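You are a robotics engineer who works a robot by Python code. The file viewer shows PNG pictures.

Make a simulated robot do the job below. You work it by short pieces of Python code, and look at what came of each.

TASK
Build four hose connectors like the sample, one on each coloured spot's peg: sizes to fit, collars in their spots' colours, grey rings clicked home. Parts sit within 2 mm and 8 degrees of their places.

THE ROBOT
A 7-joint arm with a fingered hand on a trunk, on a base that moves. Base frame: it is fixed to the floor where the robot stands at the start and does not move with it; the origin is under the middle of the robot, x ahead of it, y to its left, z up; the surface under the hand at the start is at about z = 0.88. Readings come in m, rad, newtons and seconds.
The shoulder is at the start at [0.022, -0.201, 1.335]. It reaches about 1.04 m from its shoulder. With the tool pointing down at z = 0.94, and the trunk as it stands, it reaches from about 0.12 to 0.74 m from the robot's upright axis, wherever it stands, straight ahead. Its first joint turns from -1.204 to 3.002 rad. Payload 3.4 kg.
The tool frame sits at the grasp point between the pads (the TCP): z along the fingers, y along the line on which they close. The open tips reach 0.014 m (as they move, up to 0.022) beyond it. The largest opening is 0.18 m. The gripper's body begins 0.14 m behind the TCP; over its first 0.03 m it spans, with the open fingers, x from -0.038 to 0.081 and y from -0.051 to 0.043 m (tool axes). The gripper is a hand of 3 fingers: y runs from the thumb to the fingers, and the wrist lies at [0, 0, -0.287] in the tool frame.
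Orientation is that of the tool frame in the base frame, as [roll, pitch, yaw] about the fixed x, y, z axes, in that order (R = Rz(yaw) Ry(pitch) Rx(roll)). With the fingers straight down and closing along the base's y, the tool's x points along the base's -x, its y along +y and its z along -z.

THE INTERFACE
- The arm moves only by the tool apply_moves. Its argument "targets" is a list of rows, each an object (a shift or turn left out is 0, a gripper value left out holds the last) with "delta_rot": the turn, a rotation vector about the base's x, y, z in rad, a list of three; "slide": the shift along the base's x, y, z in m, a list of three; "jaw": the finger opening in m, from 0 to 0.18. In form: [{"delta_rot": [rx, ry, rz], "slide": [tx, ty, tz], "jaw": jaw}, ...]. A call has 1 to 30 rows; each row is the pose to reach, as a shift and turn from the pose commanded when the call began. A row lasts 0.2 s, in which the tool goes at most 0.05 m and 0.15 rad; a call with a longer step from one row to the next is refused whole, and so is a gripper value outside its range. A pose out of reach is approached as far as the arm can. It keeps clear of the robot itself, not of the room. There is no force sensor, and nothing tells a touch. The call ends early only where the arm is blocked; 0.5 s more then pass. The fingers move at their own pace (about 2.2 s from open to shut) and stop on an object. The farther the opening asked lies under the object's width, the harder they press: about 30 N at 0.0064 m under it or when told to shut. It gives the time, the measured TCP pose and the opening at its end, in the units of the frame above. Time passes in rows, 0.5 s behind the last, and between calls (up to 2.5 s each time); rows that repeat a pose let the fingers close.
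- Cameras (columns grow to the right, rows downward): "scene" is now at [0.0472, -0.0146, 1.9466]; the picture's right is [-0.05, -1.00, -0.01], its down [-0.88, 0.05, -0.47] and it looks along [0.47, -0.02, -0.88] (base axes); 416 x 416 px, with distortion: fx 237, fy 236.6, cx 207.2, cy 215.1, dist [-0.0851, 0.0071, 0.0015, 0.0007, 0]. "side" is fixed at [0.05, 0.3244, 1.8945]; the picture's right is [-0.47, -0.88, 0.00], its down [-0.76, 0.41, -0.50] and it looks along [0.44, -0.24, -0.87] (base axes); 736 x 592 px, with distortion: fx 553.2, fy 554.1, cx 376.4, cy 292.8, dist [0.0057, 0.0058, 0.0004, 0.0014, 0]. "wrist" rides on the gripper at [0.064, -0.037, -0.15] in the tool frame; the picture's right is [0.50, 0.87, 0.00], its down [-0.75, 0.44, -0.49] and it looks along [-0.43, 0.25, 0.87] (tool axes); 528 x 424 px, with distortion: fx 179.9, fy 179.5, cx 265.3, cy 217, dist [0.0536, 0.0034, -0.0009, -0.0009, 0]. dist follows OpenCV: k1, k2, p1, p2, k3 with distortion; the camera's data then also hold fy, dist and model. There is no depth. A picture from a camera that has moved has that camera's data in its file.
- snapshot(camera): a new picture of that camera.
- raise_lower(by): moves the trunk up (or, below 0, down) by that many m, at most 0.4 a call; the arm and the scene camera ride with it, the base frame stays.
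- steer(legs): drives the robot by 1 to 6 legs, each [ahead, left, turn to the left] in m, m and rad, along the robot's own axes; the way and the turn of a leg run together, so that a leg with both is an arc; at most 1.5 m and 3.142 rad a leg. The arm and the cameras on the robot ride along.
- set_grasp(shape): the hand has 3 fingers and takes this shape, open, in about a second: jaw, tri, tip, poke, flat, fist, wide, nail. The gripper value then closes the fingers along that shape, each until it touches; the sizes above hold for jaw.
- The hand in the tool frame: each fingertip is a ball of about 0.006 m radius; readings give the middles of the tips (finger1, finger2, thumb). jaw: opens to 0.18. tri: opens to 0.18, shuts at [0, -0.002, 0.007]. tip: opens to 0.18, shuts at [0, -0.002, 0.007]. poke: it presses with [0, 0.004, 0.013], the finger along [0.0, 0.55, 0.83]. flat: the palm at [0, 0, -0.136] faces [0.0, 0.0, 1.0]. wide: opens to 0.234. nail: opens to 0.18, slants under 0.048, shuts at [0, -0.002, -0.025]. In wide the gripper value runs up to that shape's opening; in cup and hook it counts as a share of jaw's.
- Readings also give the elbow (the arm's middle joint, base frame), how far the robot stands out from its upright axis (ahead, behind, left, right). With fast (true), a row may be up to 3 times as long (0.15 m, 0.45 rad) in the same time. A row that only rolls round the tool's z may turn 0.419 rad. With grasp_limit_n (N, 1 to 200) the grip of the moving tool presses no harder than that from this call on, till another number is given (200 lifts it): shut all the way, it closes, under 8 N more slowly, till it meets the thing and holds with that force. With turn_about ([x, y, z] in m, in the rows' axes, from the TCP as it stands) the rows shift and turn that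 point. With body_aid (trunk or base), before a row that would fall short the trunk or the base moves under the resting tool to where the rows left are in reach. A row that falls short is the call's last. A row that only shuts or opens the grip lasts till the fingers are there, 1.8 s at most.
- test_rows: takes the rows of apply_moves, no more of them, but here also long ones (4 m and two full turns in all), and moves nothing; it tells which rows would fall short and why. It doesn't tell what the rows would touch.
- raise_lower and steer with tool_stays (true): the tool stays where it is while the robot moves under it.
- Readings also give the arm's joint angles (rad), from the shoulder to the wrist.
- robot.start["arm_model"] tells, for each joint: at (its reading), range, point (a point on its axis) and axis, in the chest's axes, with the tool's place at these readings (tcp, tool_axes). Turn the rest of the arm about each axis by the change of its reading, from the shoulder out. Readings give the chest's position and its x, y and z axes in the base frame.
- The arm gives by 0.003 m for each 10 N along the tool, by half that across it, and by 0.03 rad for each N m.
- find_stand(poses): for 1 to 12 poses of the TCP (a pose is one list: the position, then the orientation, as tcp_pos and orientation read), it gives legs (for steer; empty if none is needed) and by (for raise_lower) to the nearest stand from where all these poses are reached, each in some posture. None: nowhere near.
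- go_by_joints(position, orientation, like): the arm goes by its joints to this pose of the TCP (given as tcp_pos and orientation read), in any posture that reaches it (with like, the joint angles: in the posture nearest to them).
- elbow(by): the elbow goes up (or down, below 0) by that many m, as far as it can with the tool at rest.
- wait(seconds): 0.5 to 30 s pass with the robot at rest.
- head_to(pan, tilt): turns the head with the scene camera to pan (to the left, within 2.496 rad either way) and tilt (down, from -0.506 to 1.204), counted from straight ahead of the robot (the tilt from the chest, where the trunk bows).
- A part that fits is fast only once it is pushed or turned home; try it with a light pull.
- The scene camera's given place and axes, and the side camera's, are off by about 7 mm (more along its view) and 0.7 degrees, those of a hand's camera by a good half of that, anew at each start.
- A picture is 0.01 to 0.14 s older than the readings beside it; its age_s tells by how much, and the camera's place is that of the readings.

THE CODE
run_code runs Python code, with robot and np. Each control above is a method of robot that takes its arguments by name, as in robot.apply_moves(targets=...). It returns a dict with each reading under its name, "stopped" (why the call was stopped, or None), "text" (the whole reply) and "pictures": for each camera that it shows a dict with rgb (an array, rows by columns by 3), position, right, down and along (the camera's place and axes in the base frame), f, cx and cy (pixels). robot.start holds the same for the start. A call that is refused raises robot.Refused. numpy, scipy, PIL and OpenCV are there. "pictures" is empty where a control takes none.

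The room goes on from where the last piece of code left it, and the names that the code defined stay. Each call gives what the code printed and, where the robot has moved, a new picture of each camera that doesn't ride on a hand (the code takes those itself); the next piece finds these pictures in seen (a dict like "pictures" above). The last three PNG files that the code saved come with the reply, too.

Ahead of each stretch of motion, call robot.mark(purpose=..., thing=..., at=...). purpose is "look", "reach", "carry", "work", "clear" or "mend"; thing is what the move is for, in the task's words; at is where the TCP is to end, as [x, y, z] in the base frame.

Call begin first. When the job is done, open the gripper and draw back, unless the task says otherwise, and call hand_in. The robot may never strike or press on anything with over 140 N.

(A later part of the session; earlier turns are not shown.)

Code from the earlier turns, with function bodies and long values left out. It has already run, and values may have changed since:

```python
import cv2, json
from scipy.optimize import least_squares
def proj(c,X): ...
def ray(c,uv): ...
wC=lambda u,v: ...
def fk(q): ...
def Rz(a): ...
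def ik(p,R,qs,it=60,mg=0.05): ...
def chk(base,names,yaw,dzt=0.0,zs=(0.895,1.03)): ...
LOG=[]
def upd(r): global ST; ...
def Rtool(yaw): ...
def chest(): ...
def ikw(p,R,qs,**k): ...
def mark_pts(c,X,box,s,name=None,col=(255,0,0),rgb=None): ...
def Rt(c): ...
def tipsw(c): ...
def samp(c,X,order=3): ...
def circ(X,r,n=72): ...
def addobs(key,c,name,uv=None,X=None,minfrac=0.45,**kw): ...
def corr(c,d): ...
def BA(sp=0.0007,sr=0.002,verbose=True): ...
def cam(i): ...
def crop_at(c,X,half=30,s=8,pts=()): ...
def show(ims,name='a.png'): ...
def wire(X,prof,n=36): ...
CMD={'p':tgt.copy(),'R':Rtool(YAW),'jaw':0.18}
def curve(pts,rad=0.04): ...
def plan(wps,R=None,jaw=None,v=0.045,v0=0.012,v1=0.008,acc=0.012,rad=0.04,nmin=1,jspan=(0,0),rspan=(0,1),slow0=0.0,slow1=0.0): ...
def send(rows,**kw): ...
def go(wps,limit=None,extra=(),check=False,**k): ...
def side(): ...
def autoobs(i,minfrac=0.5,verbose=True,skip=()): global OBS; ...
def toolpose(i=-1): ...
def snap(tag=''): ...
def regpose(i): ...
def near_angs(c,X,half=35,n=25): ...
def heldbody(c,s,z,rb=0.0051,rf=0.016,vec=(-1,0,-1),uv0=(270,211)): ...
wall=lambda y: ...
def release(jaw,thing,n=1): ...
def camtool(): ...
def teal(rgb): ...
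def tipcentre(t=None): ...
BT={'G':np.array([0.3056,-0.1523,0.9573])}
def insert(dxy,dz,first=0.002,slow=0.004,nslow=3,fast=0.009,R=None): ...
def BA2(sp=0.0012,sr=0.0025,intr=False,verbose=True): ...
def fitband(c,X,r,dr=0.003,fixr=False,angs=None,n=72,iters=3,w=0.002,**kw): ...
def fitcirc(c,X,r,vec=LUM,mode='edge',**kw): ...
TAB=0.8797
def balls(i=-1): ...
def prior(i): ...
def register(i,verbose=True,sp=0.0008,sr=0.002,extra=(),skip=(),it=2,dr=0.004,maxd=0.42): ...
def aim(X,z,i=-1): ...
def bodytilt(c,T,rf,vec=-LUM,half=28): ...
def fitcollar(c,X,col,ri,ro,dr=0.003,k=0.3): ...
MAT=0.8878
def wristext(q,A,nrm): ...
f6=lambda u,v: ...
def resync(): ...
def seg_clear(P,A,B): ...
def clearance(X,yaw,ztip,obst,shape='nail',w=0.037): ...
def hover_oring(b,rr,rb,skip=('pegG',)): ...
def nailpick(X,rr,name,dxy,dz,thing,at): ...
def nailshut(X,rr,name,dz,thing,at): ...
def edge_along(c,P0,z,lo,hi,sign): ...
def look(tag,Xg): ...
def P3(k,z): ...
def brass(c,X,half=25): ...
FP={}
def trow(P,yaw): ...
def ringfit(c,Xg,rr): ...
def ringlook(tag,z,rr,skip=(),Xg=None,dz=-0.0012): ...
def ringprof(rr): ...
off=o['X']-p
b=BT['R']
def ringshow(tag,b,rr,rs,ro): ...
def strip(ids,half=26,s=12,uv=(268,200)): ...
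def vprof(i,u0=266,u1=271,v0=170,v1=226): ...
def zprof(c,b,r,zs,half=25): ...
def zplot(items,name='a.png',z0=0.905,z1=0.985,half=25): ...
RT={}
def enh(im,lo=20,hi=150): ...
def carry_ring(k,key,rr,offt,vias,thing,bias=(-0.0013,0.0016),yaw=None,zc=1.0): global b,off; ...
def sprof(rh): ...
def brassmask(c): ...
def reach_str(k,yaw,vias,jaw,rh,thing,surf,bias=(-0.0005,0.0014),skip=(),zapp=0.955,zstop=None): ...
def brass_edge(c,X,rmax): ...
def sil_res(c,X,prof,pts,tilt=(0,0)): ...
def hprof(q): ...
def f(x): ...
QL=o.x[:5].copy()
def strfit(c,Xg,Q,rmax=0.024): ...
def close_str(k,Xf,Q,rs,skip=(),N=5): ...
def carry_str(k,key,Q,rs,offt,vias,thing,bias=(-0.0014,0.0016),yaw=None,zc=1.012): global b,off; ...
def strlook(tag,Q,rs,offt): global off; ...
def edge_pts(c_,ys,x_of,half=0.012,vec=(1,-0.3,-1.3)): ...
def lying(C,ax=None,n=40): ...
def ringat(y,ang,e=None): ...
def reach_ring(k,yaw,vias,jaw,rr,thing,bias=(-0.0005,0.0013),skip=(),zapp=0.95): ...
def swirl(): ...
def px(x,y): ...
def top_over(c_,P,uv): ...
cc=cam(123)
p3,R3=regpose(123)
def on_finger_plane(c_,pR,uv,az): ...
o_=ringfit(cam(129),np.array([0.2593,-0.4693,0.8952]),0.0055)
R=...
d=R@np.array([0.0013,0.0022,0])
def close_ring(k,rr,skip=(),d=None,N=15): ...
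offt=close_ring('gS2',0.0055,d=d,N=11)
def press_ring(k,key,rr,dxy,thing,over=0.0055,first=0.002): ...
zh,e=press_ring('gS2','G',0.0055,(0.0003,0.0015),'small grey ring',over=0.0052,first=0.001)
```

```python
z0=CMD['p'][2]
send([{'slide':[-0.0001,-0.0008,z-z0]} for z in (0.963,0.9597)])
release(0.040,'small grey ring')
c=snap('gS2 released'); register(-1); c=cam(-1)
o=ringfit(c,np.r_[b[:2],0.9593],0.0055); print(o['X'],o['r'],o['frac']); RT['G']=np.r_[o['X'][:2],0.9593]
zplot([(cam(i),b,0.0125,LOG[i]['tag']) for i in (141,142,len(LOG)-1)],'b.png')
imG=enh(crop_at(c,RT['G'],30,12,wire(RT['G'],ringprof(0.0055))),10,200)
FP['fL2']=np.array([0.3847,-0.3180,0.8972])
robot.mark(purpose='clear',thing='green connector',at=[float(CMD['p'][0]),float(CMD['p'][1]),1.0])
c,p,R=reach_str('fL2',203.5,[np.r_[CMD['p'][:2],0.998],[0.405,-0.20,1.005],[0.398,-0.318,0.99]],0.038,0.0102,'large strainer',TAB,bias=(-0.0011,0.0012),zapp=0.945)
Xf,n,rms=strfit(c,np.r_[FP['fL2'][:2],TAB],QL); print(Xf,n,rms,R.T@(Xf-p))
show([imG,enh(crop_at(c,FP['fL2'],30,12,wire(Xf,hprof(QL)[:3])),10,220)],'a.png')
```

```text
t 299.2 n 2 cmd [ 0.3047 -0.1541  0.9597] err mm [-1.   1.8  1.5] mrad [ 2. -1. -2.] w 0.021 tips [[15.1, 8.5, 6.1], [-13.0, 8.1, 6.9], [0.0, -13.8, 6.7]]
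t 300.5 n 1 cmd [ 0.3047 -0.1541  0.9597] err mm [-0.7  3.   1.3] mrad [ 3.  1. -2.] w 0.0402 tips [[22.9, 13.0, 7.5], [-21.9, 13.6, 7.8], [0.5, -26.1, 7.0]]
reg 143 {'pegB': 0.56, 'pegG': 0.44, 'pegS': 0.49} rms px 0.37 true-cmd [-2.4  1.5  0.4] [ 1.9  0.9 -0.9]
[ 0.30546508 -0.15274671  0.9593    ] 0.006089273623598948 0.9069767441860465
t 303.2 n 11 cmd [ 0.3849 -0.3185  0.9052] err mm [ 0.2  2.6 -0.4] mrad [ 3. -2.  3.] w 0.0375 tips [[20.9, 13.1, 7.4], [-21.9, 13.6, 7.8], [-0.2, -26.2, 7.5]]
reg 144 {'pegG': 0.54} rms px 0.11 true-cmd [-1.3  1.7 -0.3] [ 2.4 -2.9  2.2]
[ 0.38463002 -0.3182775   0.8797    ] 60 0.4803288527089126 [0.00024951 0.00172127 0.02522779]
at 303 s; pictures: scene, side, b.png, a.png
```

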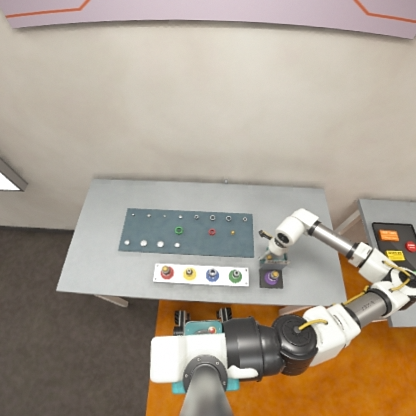

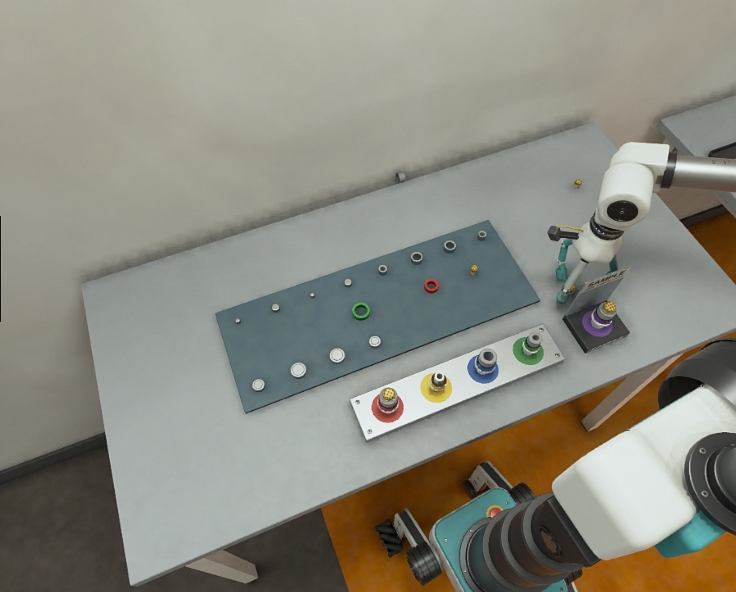

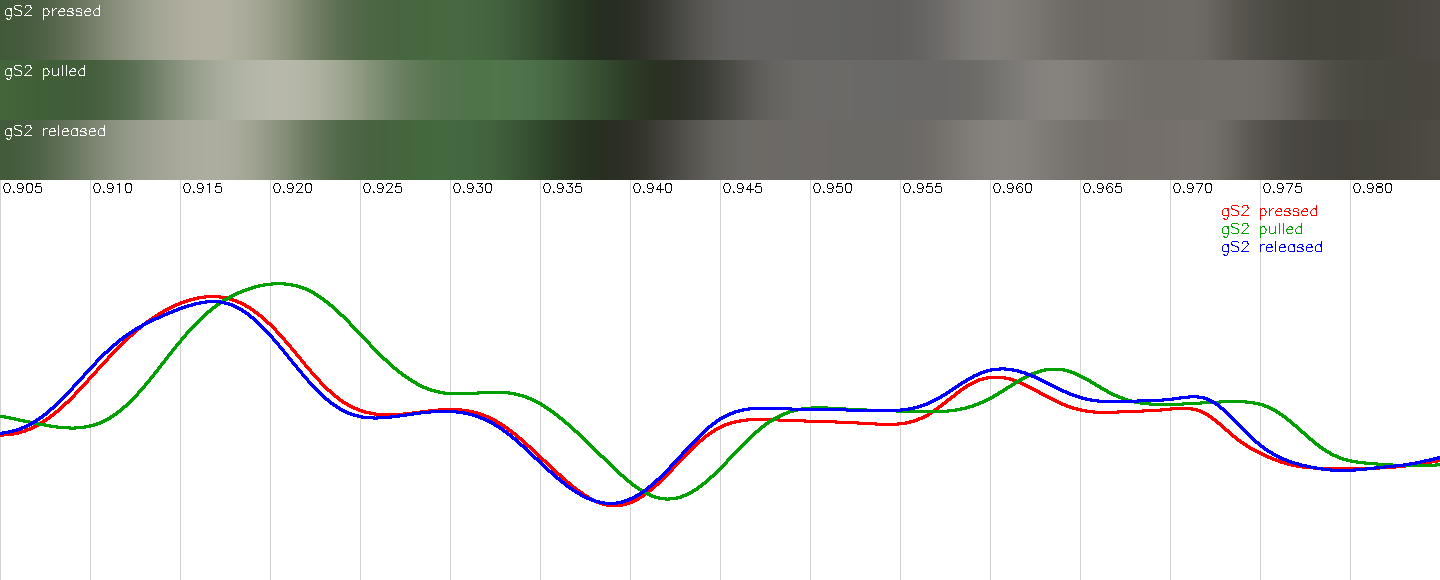

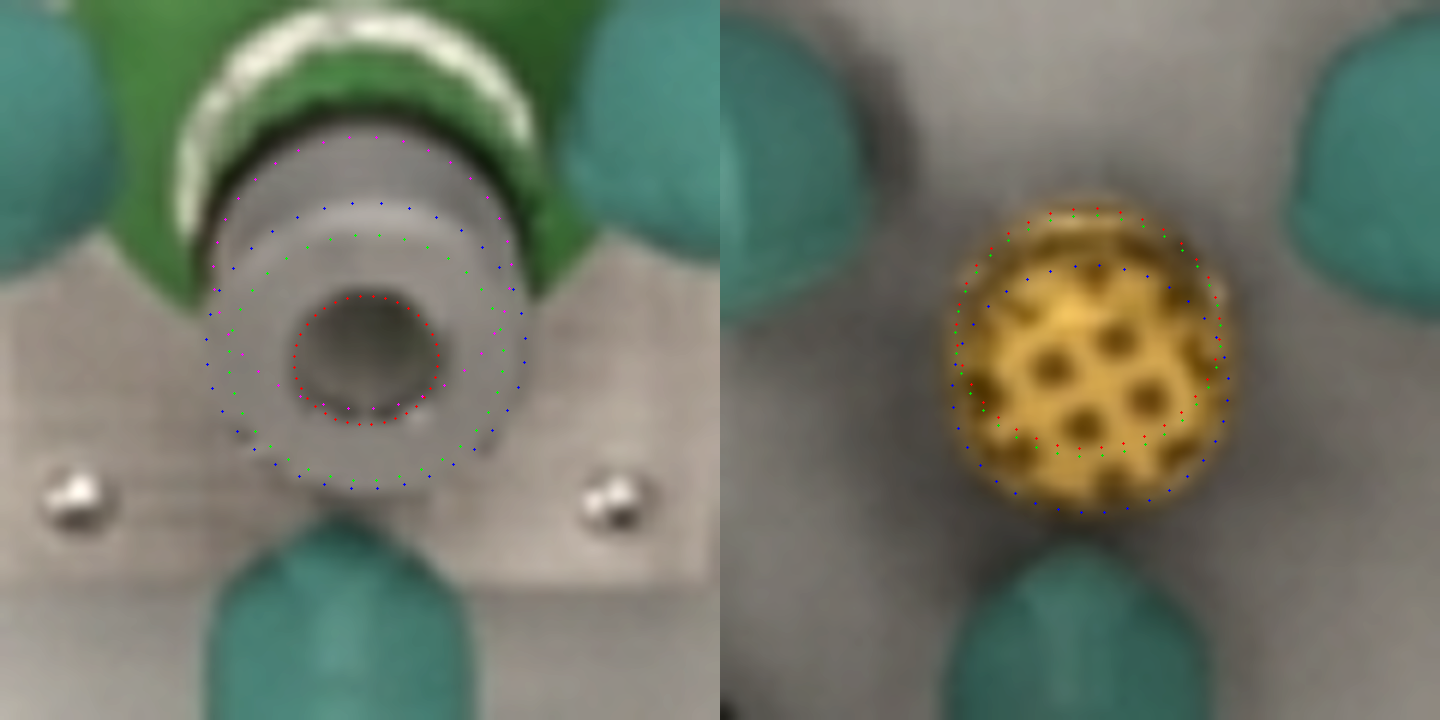

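```python
GS=np.array([0.0012,0.0010,0])
offt=close_str('fL2',Xf,QL,0.0081)
```

```text
shift [-0.5 -1.   0. ]
t 304.8 n 3 cmd [ 0.3844 -0.3195  0.9052] err mm [-1.3  2.   0.4] mrad [ 3. -4.  1.] w 0.0171 tips [[13.4, 7.9, 6.9], [-14.0, 8.0, 6.4], [0.1, -13.0, 6.7]]
reg 145 {'pegG': 0.54} rms px 0.11 true-cmd [-1.3  0.9  0.7] [ 3.3 -2.6  0.8]
held [ 0.3849 -0.3211  0.8797] 31 0.69 moved [ 0.3 -2.9  0. ] tool [ 0.6  3.  26.2] (array([-0.0003219 ,  0.0019503 ,  0.00666667]), np.float64(0.01495624968299389))
at 305 s; pictures: scene, side, a.png
```

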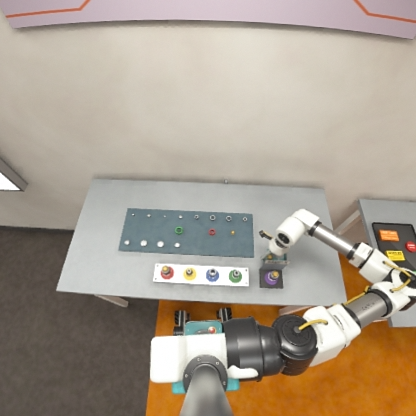

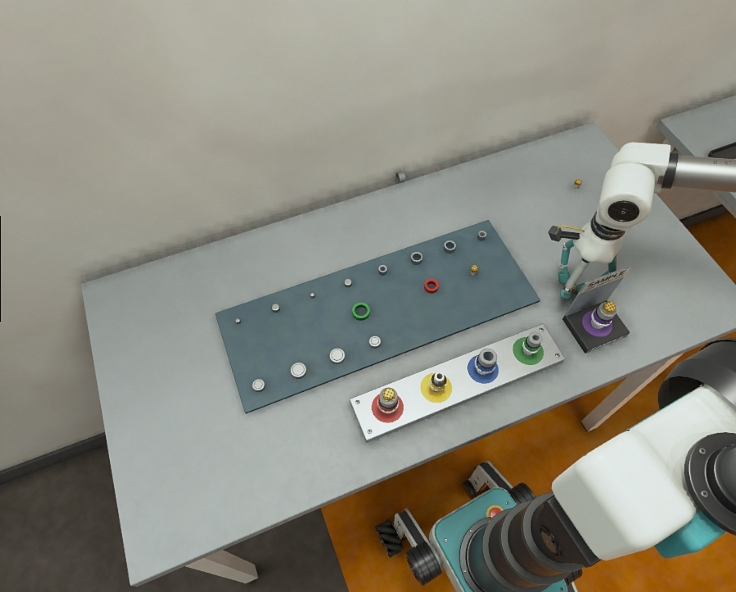

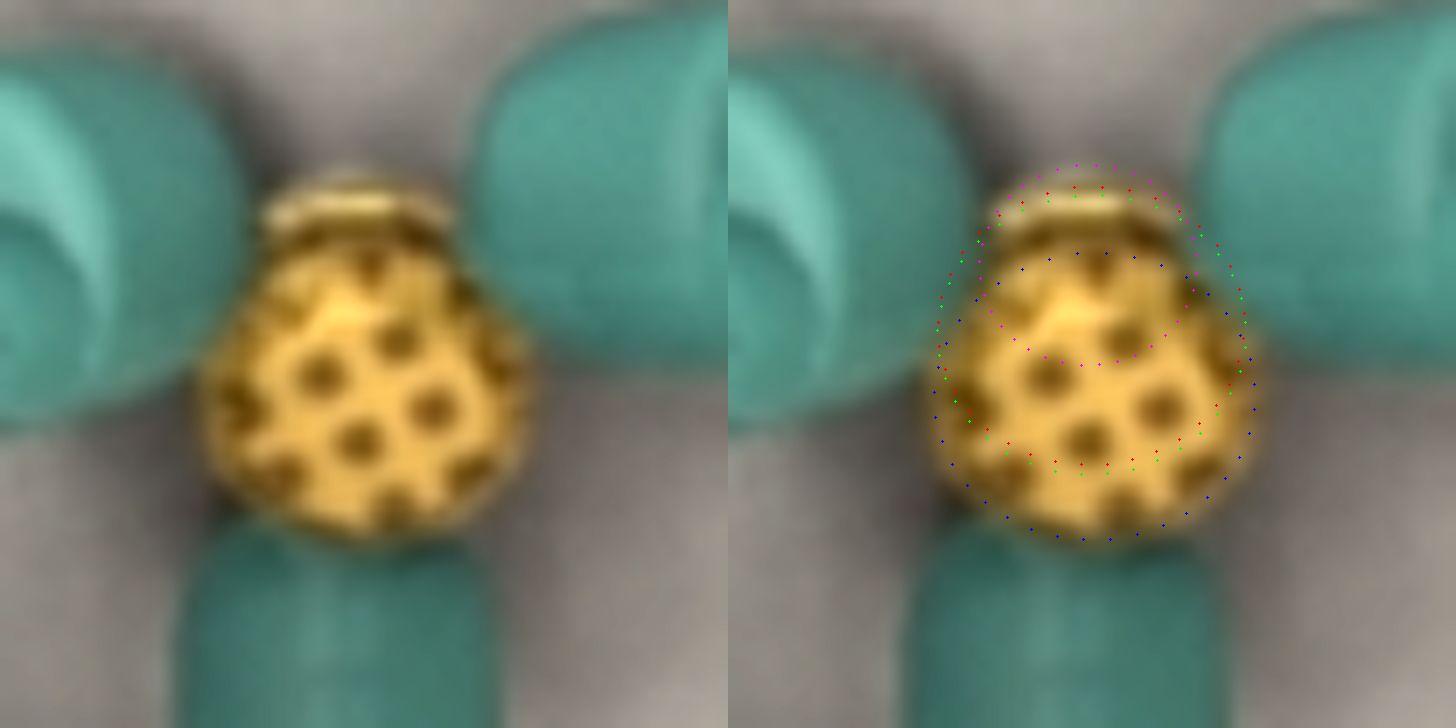

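```python
F_=carry_str('fL2','B',QL,0.0081,offt,[[CMD['p'][0]+0.002,CMD['p'][1],0.94],[0.396,-0.305,1.0],[0.385,-0.19,1.015]],'large strainer',bias=(-0.0018,0.0016))
X2,n,rms=strfit(cam(-1),F_,QL); print(X2,n,rms)
```

```text
t 307.5 n 11 cmd [ 0.3155 -0.0527  0.9905] err mm [-1.6  2.7 -0.8] mrad [0. 3. 1.] w 0.0174 tips [[13.1, 8.6, 7.3], [-14.0, 8.0, 6.4], [0.1, -13.0, 6.7]]
reg 146 {'pegY': 0.65, 'pegB': 0.51, 'pegG': 0.72, 'pegS': 0.82} rms px 0.32 true-cmd [-2.9  1.8 -0.5] [ 1.1  3.6 -0.7]
foot [ 0.3143 -0.0534  0.9638] ring [ 0.3154 -0.0537  0.9593] diff mm [ 1.1 -0.2 -4.5] (array([-0.0003096 ,  0.00195855,  0.0068    ]), np.float64(0.014964161777213615))
[ 0.31419862 -0.05330467  0.96378465] 33 0.48431897145146613
at 307 s; pictures: scene, side, a.png, b.png
```

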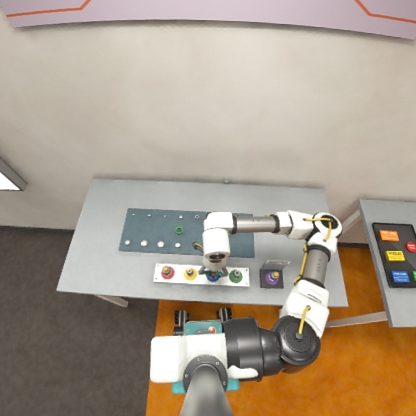

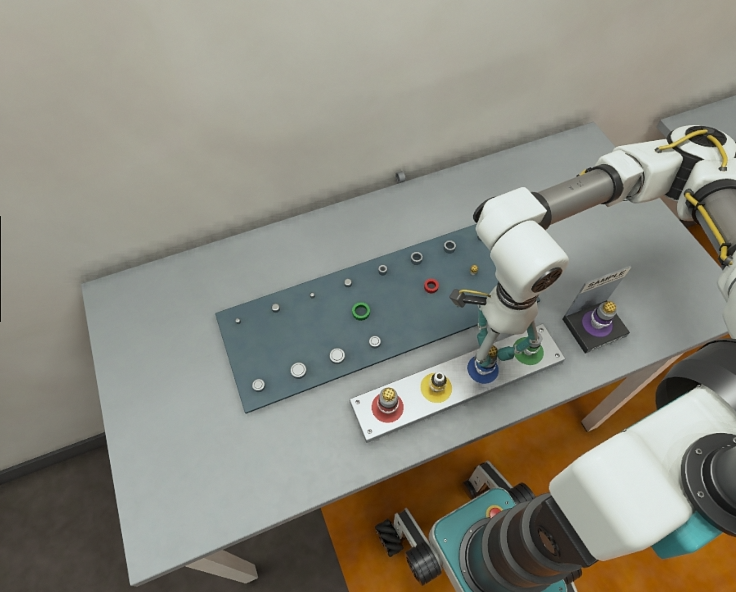

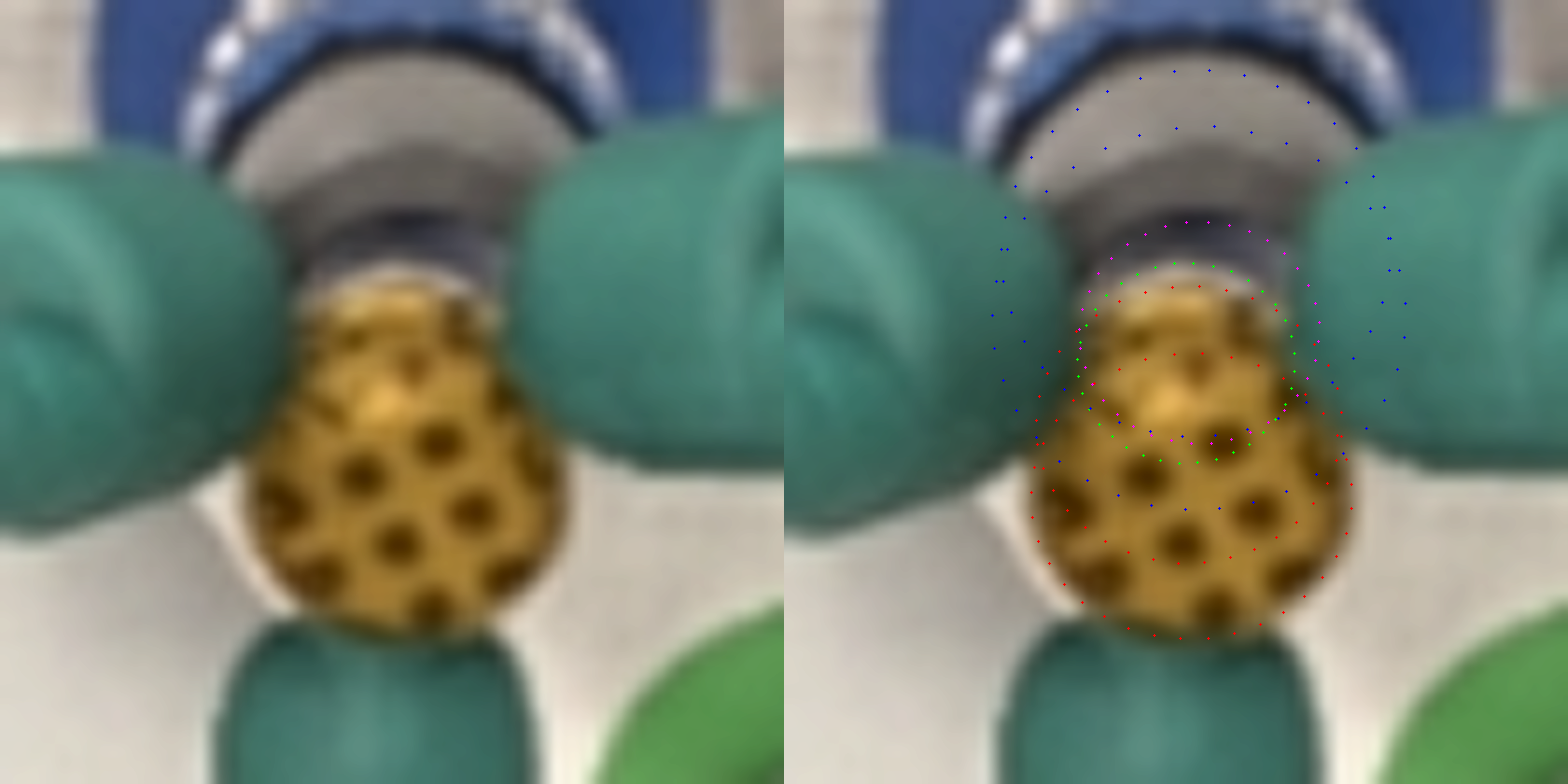

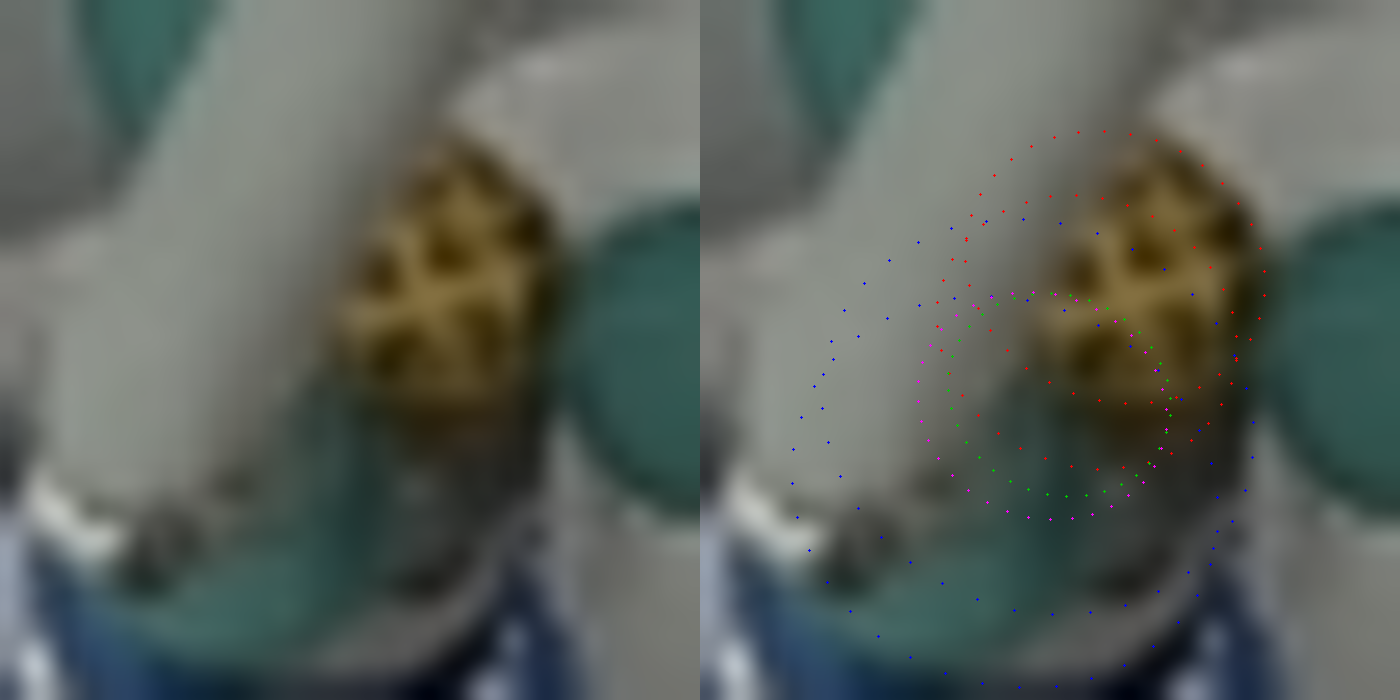

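```python
insert((0.0011,0.0003),0.0156,first=0.0012,slow=0.0025,nslow=3)
F_,X2=strlook('fL2 down',QL,0.0081,offt)
```

```text
t 308.9 n 6 cmd [ 0.3166 -0.0524  0.9749] err mm [-0.8  1.   1.4] mrad [0. 3. 1.] w 0.0177 tips [[13.6, 8.0, 6.6], [-14.0, 8.0, 6.4], [0.1, -13.0, 6.7]]
reg 147 {'pegY': 0.75, 'pegB': 0.47, 'pegG': 0.78, 'pegS': 0.83} rms px 0.28 true-cmd [-2.   2.2  1.1] [ 3.9  4.4 -1.1]
foot [ 0.3162 -0.0527  0.9498] fit [ 0.3164 -0.0519  0.9498] 33 0.95 ring [ 0.3154 -0.0537  0.9593] diff mm [-0.8 -1.   9.5] lag 1.1 (array([-0.0002    ,  0.00203214,  0.00656667]), np.float64(0.015035136144297164))
at 309 s; pictures: scene, side, a.png
```

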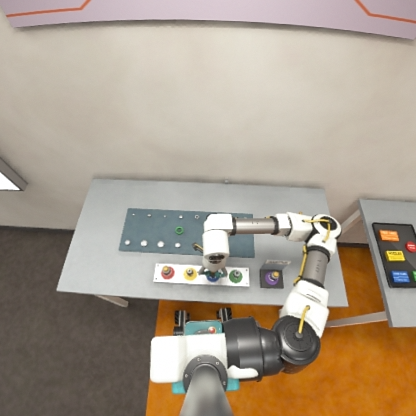

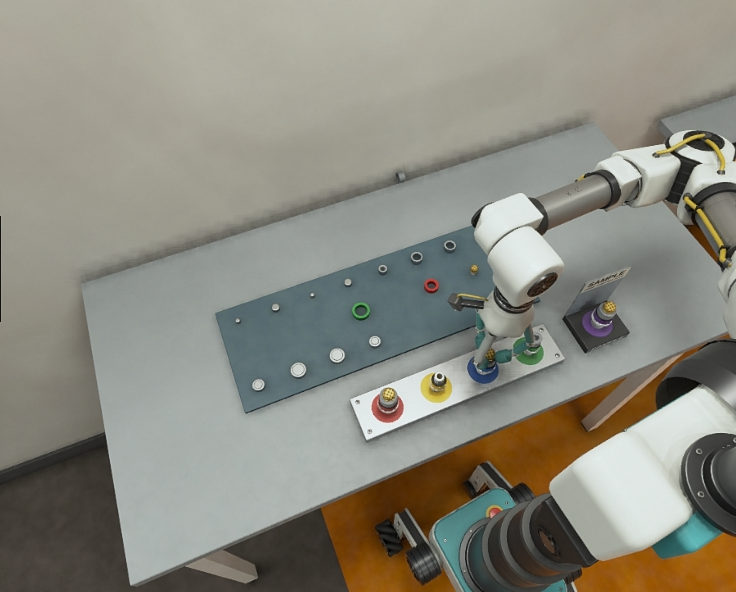

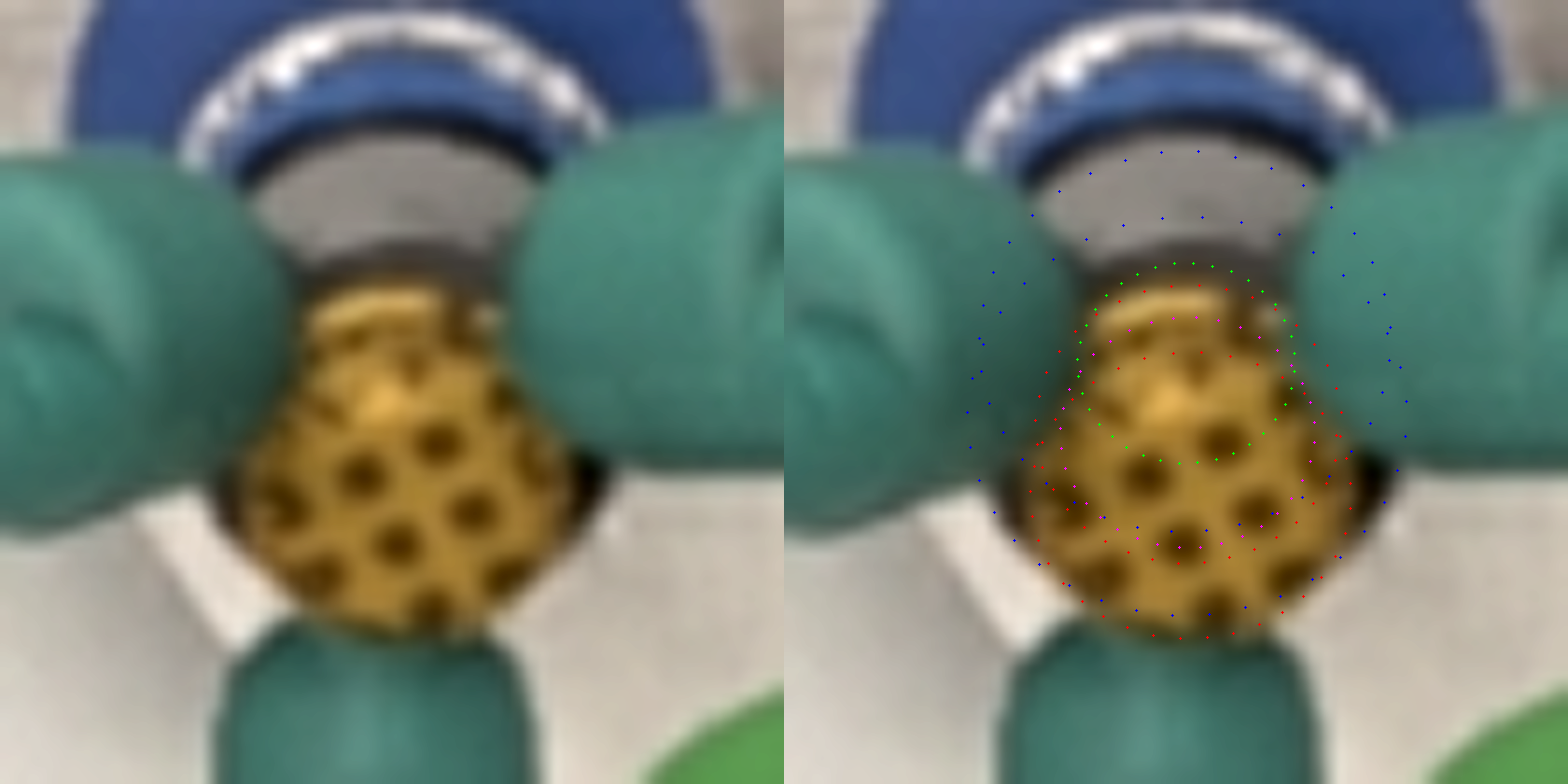

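```python
release(0.034,'large strainer')
c=snap('fL2 released'); register(-1); c=cam(-1); s=side(); p,R=regpose(len(LOG)-1)
X2,n,rms=strfit(c,np.r_[b[:2],0.9485],QL); print(X2,n,rms)
ww=[np.vstack(wire(np.r_[b[:2],0.9485],hprof(QL)[0:3:2])),np.vstack(wire(b,[(-0.0018,0.0158),(-0.0155,0.0158)]))]
show([enh(crop_at(c,b,32,12,ww),10,200),crop_at(s,b,16,24,ww)],'a.png')
V=[(cam(i),'fS1',TAB) for i in (106,107,108,129,130,123)]+[(cam(i),'fS2',MAT) for i in (51,63,106,107,122,143,148)]
E=[]
for c_,k,zs_ in V:
    pix=np.linalg.norm(FP[k]-c_['position'])/c_['f']
    u_=proj(c_,FP[k])[0]
    pts=brass_edge(c_,FP[k],max(0.035/pix,8)) if 10<u_[0]<518 and 10<u_[1]<414 else np.zeros((0,2)); E.append(pts); print(len(pts),end=' ')
def f(x):
    out=[]
    for j,((c_,k,zs_),pts) in enumerate(zip(V,E)):
        if len(pts)<40: continue
        out.append(sil_res(c_,np.r_[FP[k][:2]+x[5+2*j:7+2*j]+(x[-4:-2] if k=='fS1' else x[-2:]),zs_],hprof(x[:5]),pts))
    out.append(x[5:-4]/0.0008*2); out.append((x[[0,3]]-QL[[0,3]])/0.0005)
    return np.concatenate(out)
x0=np.r_[QL-[0,0.0035,0.0035,0,0.001],np.zeros(2*len(V)+4)]
o=least_squares(f,x0,loss='soft_l1',f_scale=0.4,x_scale=0.001,jac=lambda x:np.array([(f(x+1e-4*e_)-f(x-1e-4*e_))/2e-4 for e_ in np.eye(len(x))]).T)
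print(o.x.round(4),np.sqrt(np.mean(o.fun**2))); QS=o.x[:5].copy()
FP['fS1'][:2]+=o.x[-4:-2]; FP['fS2'][:2]+=o.x[-2:]; print(FP['fS1'],FP['fS2'])
show([enh(crop_at(c_,FP[k],22,9,wire(np.r_[FP[k][:2]+o.x[5+2*j:7+2*j],zs_],hprof(QS)+[(0,0.0046)])),10,220) for j,(c_,k,zs_) in enumerate(V) if j in (1,3,7,8)],'b.png')
```

```text
t 310.1 n 1 cmd [ 0.3166 -0.0524  0.9749] err mm [0.  2.3 0.9] mrad [1. 2. 1.] w 0.0343 tips [[19.4, 11.9, 7.5], [-20.4, 11.2, 7.2], [0.3, -23.2, 6.8]]
reg 148 {'pegY': 0.72, 'pegB': 0.47, 'pegG': 0.78, 'pegS': 0.83} rms px 0.28 true-cmd [-1.9  2.4  0.2] [ 3.8  3.4 -1. ]
[ 0.31673588 -0.0520176   0.9485    ] 60 0.6312683065579352
60 46 0 60 60 60 45 60 54 0 58 38 31 [ 0.0119  0.0073  0.007   0.0225  0.026   0.     -0.      0.0007  0.0001
  0.      0.     -0.0013 -0.0002 -0.0006  0.0004  0.0002 -0.0001 -0.0001
  0.     -0.     -0.      0.0003  0.0005  0.      0.     -0.     -0.0032
 -0.      0.     -0.     -0.      0.0017  0.0002 -0.0001 -0.0003] 0.6755552415433603
[ 0.60874281 -0.51575518  0.89872349] [ 0.51388437 -0.16162445  0.90593747]
at 310 s; pictures: scene, side, a.png, b.png
```

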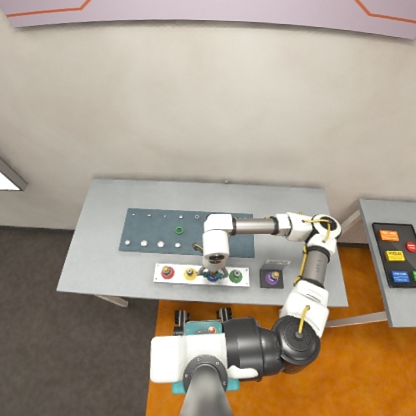

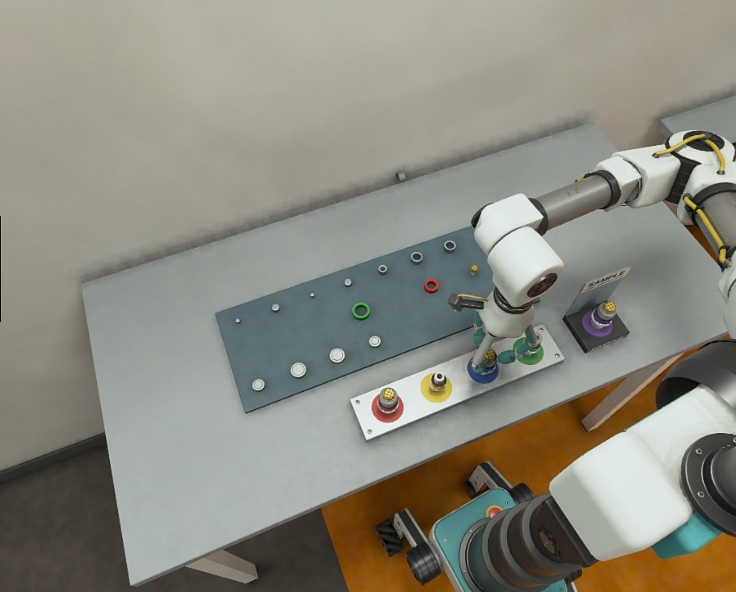

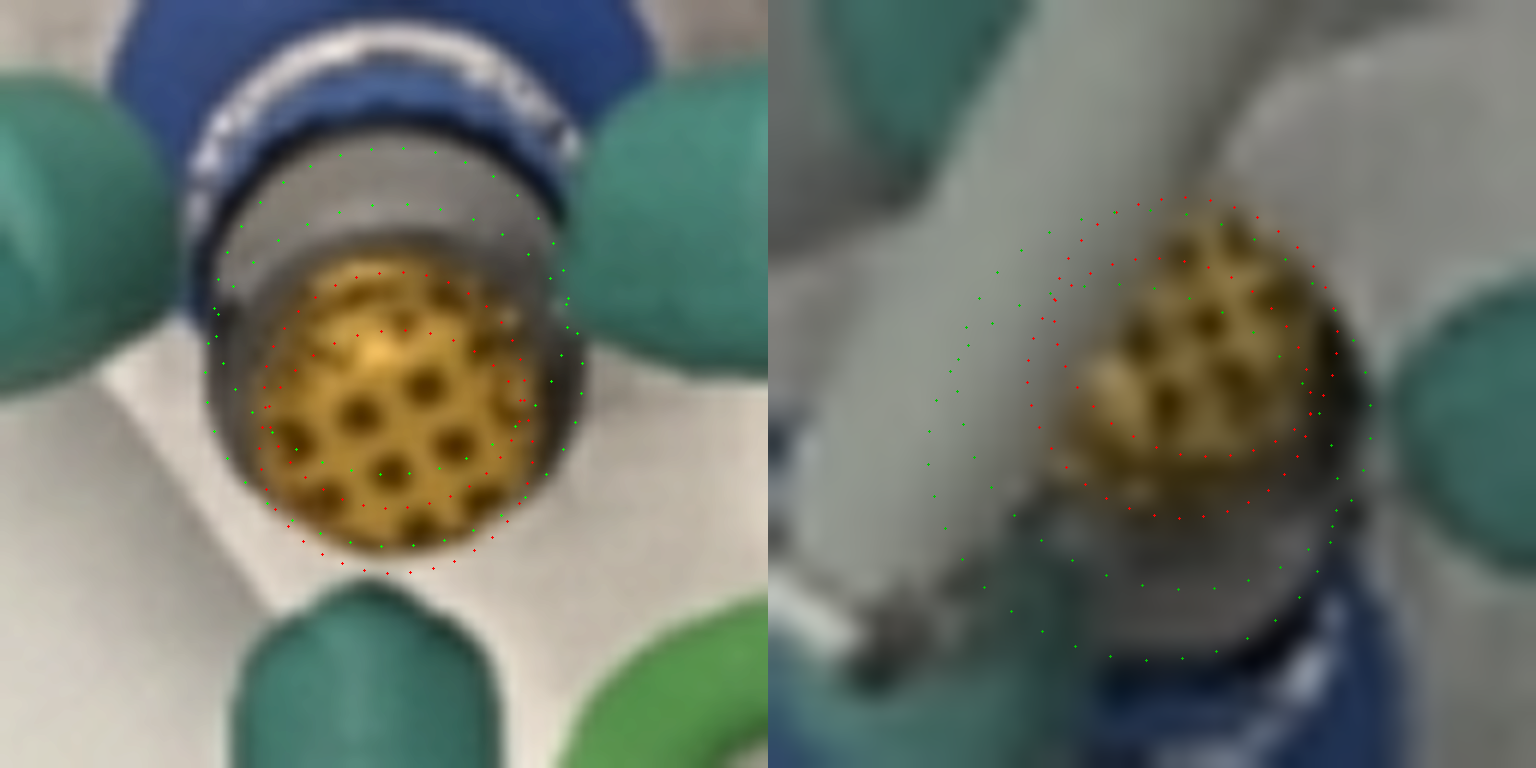

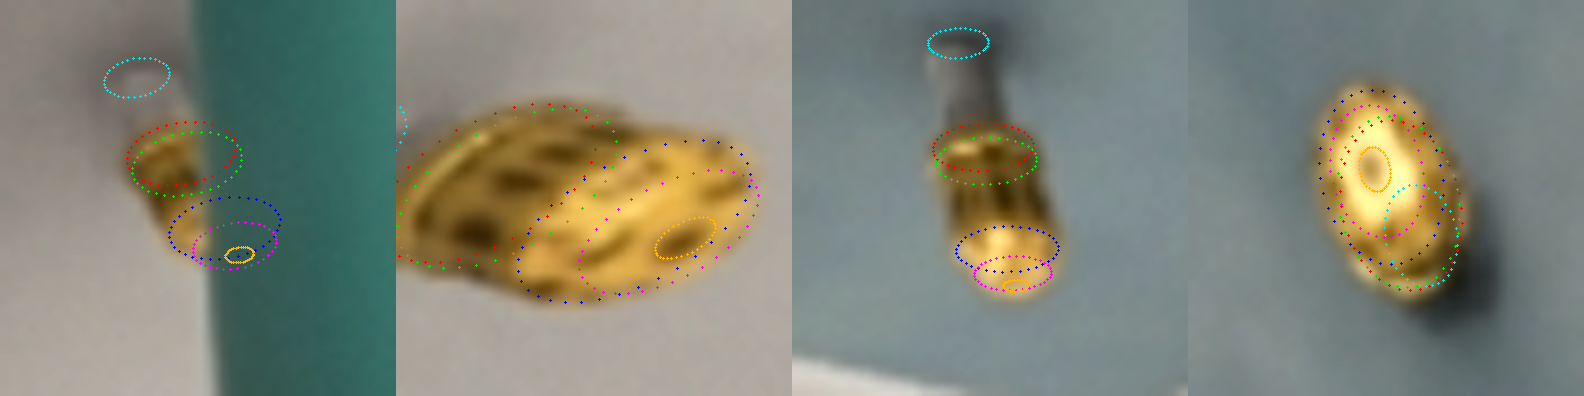

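```python
FP['fS1'][:2]=[0.6078,-0.5158]; GS=np.array([0.0012,0.0017,0])
robot.mark(purpose='clear',thing='blue connector',at=[float(CMD['p'][0]),float(CMD['p'][1]),1.01])
c,p,R=reach_str('fS1',235,[np.r_[CMD['p'][:2],1.015],[0.45,-0.22,1.01],[0.595,-0.495,0.97]],0.031,0.007,'small strainer',TAB,bias=(-0.001,0.0016),zapp=0.94)
Xf,n,rms=strfit(c,np.r_[FP['fS1'][:2],TAB],QS,rmax=0.018); print(Xf,n,rms,R.T@(Xf-p),tipcentre())
show([enh(crop_at(c,FP['fS1'],26,14),10,220),enh(crop_at(c,FP['fS1'],26,14,wire(Xf,hprof(QS)[:3]+[(0,0.0046)])),10,220)],'a.png')
```

```text
t 314.7 n 17 cmd [ 0.6077 -0.5173  0.9052] err mm [ 0.7  0.9 -0.7] mrad [ 1. -2. -3.] w 0.0318 tips [[18.3, 11.1, 7.7], [-19.2, 11.2, 7.6], [-0.1, -21.8, 6.5]]
reg 149 {} rms px 0.00 true-cmd [ 0.2  0.5 -0.5] [-0.4 -2.  -3.7]
[ 0.608915   -0.51572696  0.8797    ] 60 0.4572527356323873 [0.00149547 0.00015601 0.02501568] (array([-4.79712931e-04,  7.65100074e-06,  7.26666667e-03]), np.float64(0.021810956514551057))
at 315 s; pictures: scene, side, a.png
```

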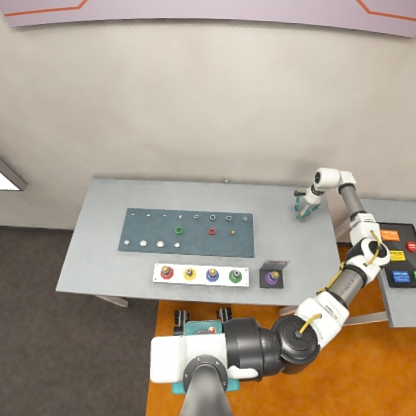

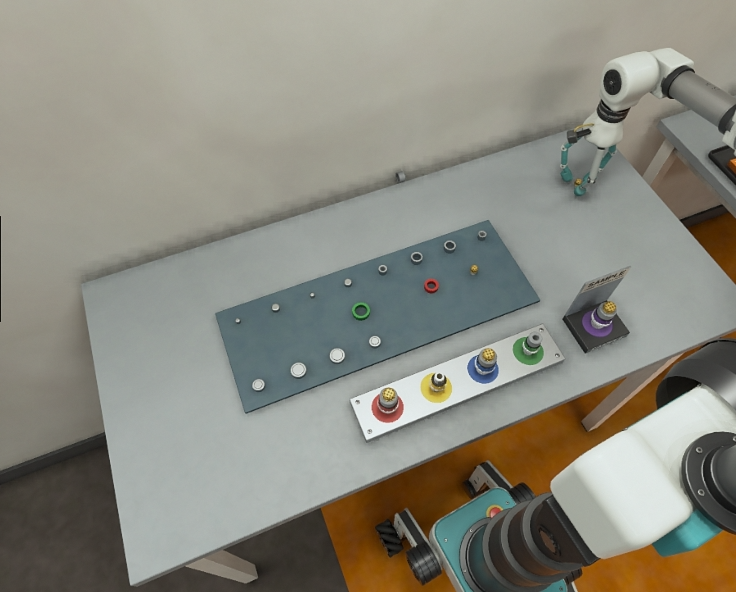

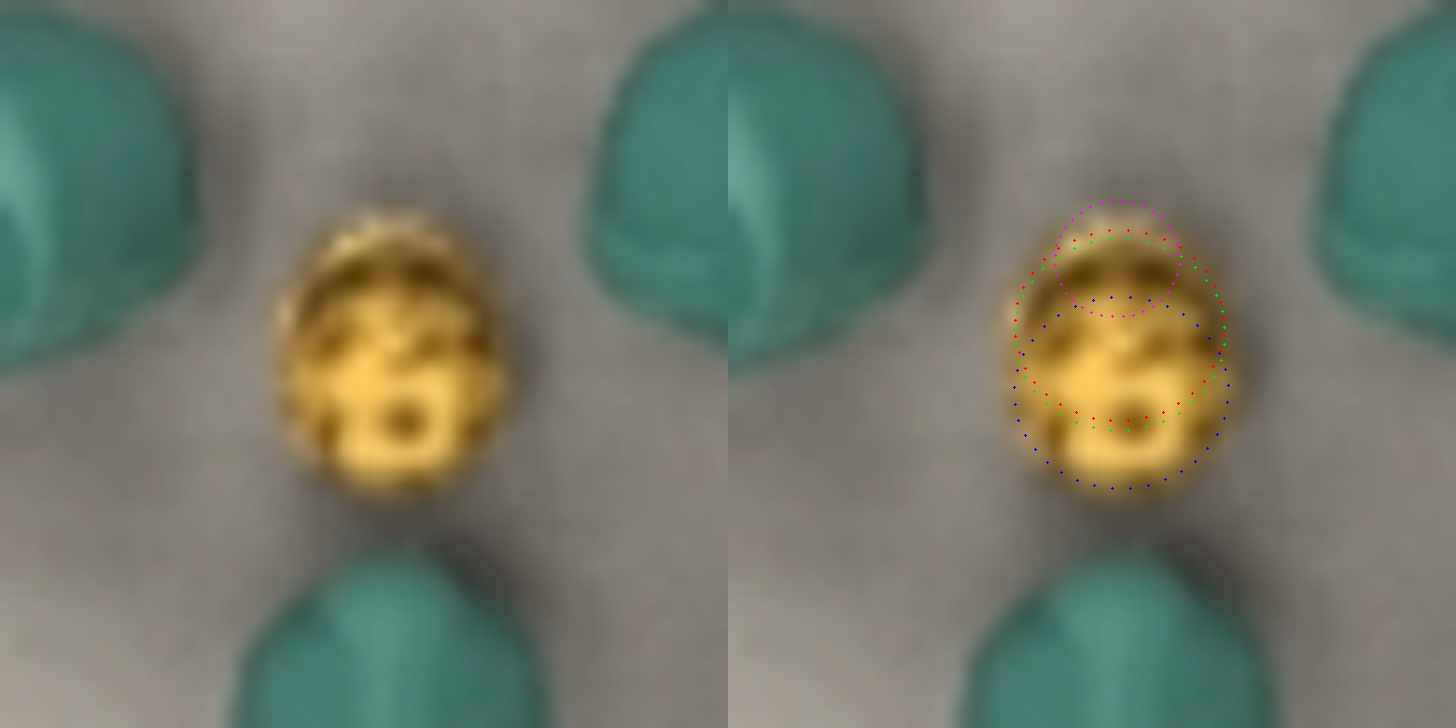

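```python
def strfit(c,Xg,Q,rmax=None):
    rmax=rmax or Q[1]*2.3
    pix=np.linalg.norm(Xg-c['position'])/c['f']; pts=brass_edge(c,Xg+[0,0,0.018],rmax/pix)
    if len(pts)<8: return Xg,len(pts),9.
    f=lambda x: sil_res(c,np.r_[x,Xg[2]],hprof(Q),pts)
    o=least_squares(f,Xg[:2],loss='soft_l1',f_scale=0.4,x_scale=0.001,jac=lambda x:np.array([(f(x+1e-4*e_)-f(x-1e-4*e_))/2e-4 for e_ in np.eye(2)]).T)
    return np.r_[o.x,Xg[2]],len(pts),float(np.sqrt(np.mean(o.fun**2)))
GS=np.array([0.0012,0.0013,0])
offt=close_str('fS1',Xf,QS,0.0046); print(swirl())
show([enh(cv2.resize(LOG[i]['rgb'][182:234,242:294],None,fx=14,fy=14,interpolation=cv2.INTER_CUBIC),10,220) for i in (149,150)],'b.png')
```

```text
shift [-0.7  0.9  0. ]
t 316.8 n 3 cmd [ 0.607  -0.5164  0.9052] err mm [-0.2  1.6  0. ] mrad [ 2. -1. -3.] w 0.0125 tips [[10.9, 7.2, 7.8], [-8.0, 6.4, 7.4], [0.1, -11.3, 7.5]]
reg 150 {} rms px 0.00 true-cmd [-0.2  1.3 -0.1] [ 1.4 -1.3 -3.8]
held [ 0.6088 -0.5133  0.8797] 25 0.67 moved [-0.1  2.4  0. ] tool [ 2.6  0.6 25.4] (array([0.00173148, 0.00015   , 0.00756667]), np.float64(0.011565648785278628))
-1.0872670888596
at 317 s; pictures: scene, side, a.png, b.png
```

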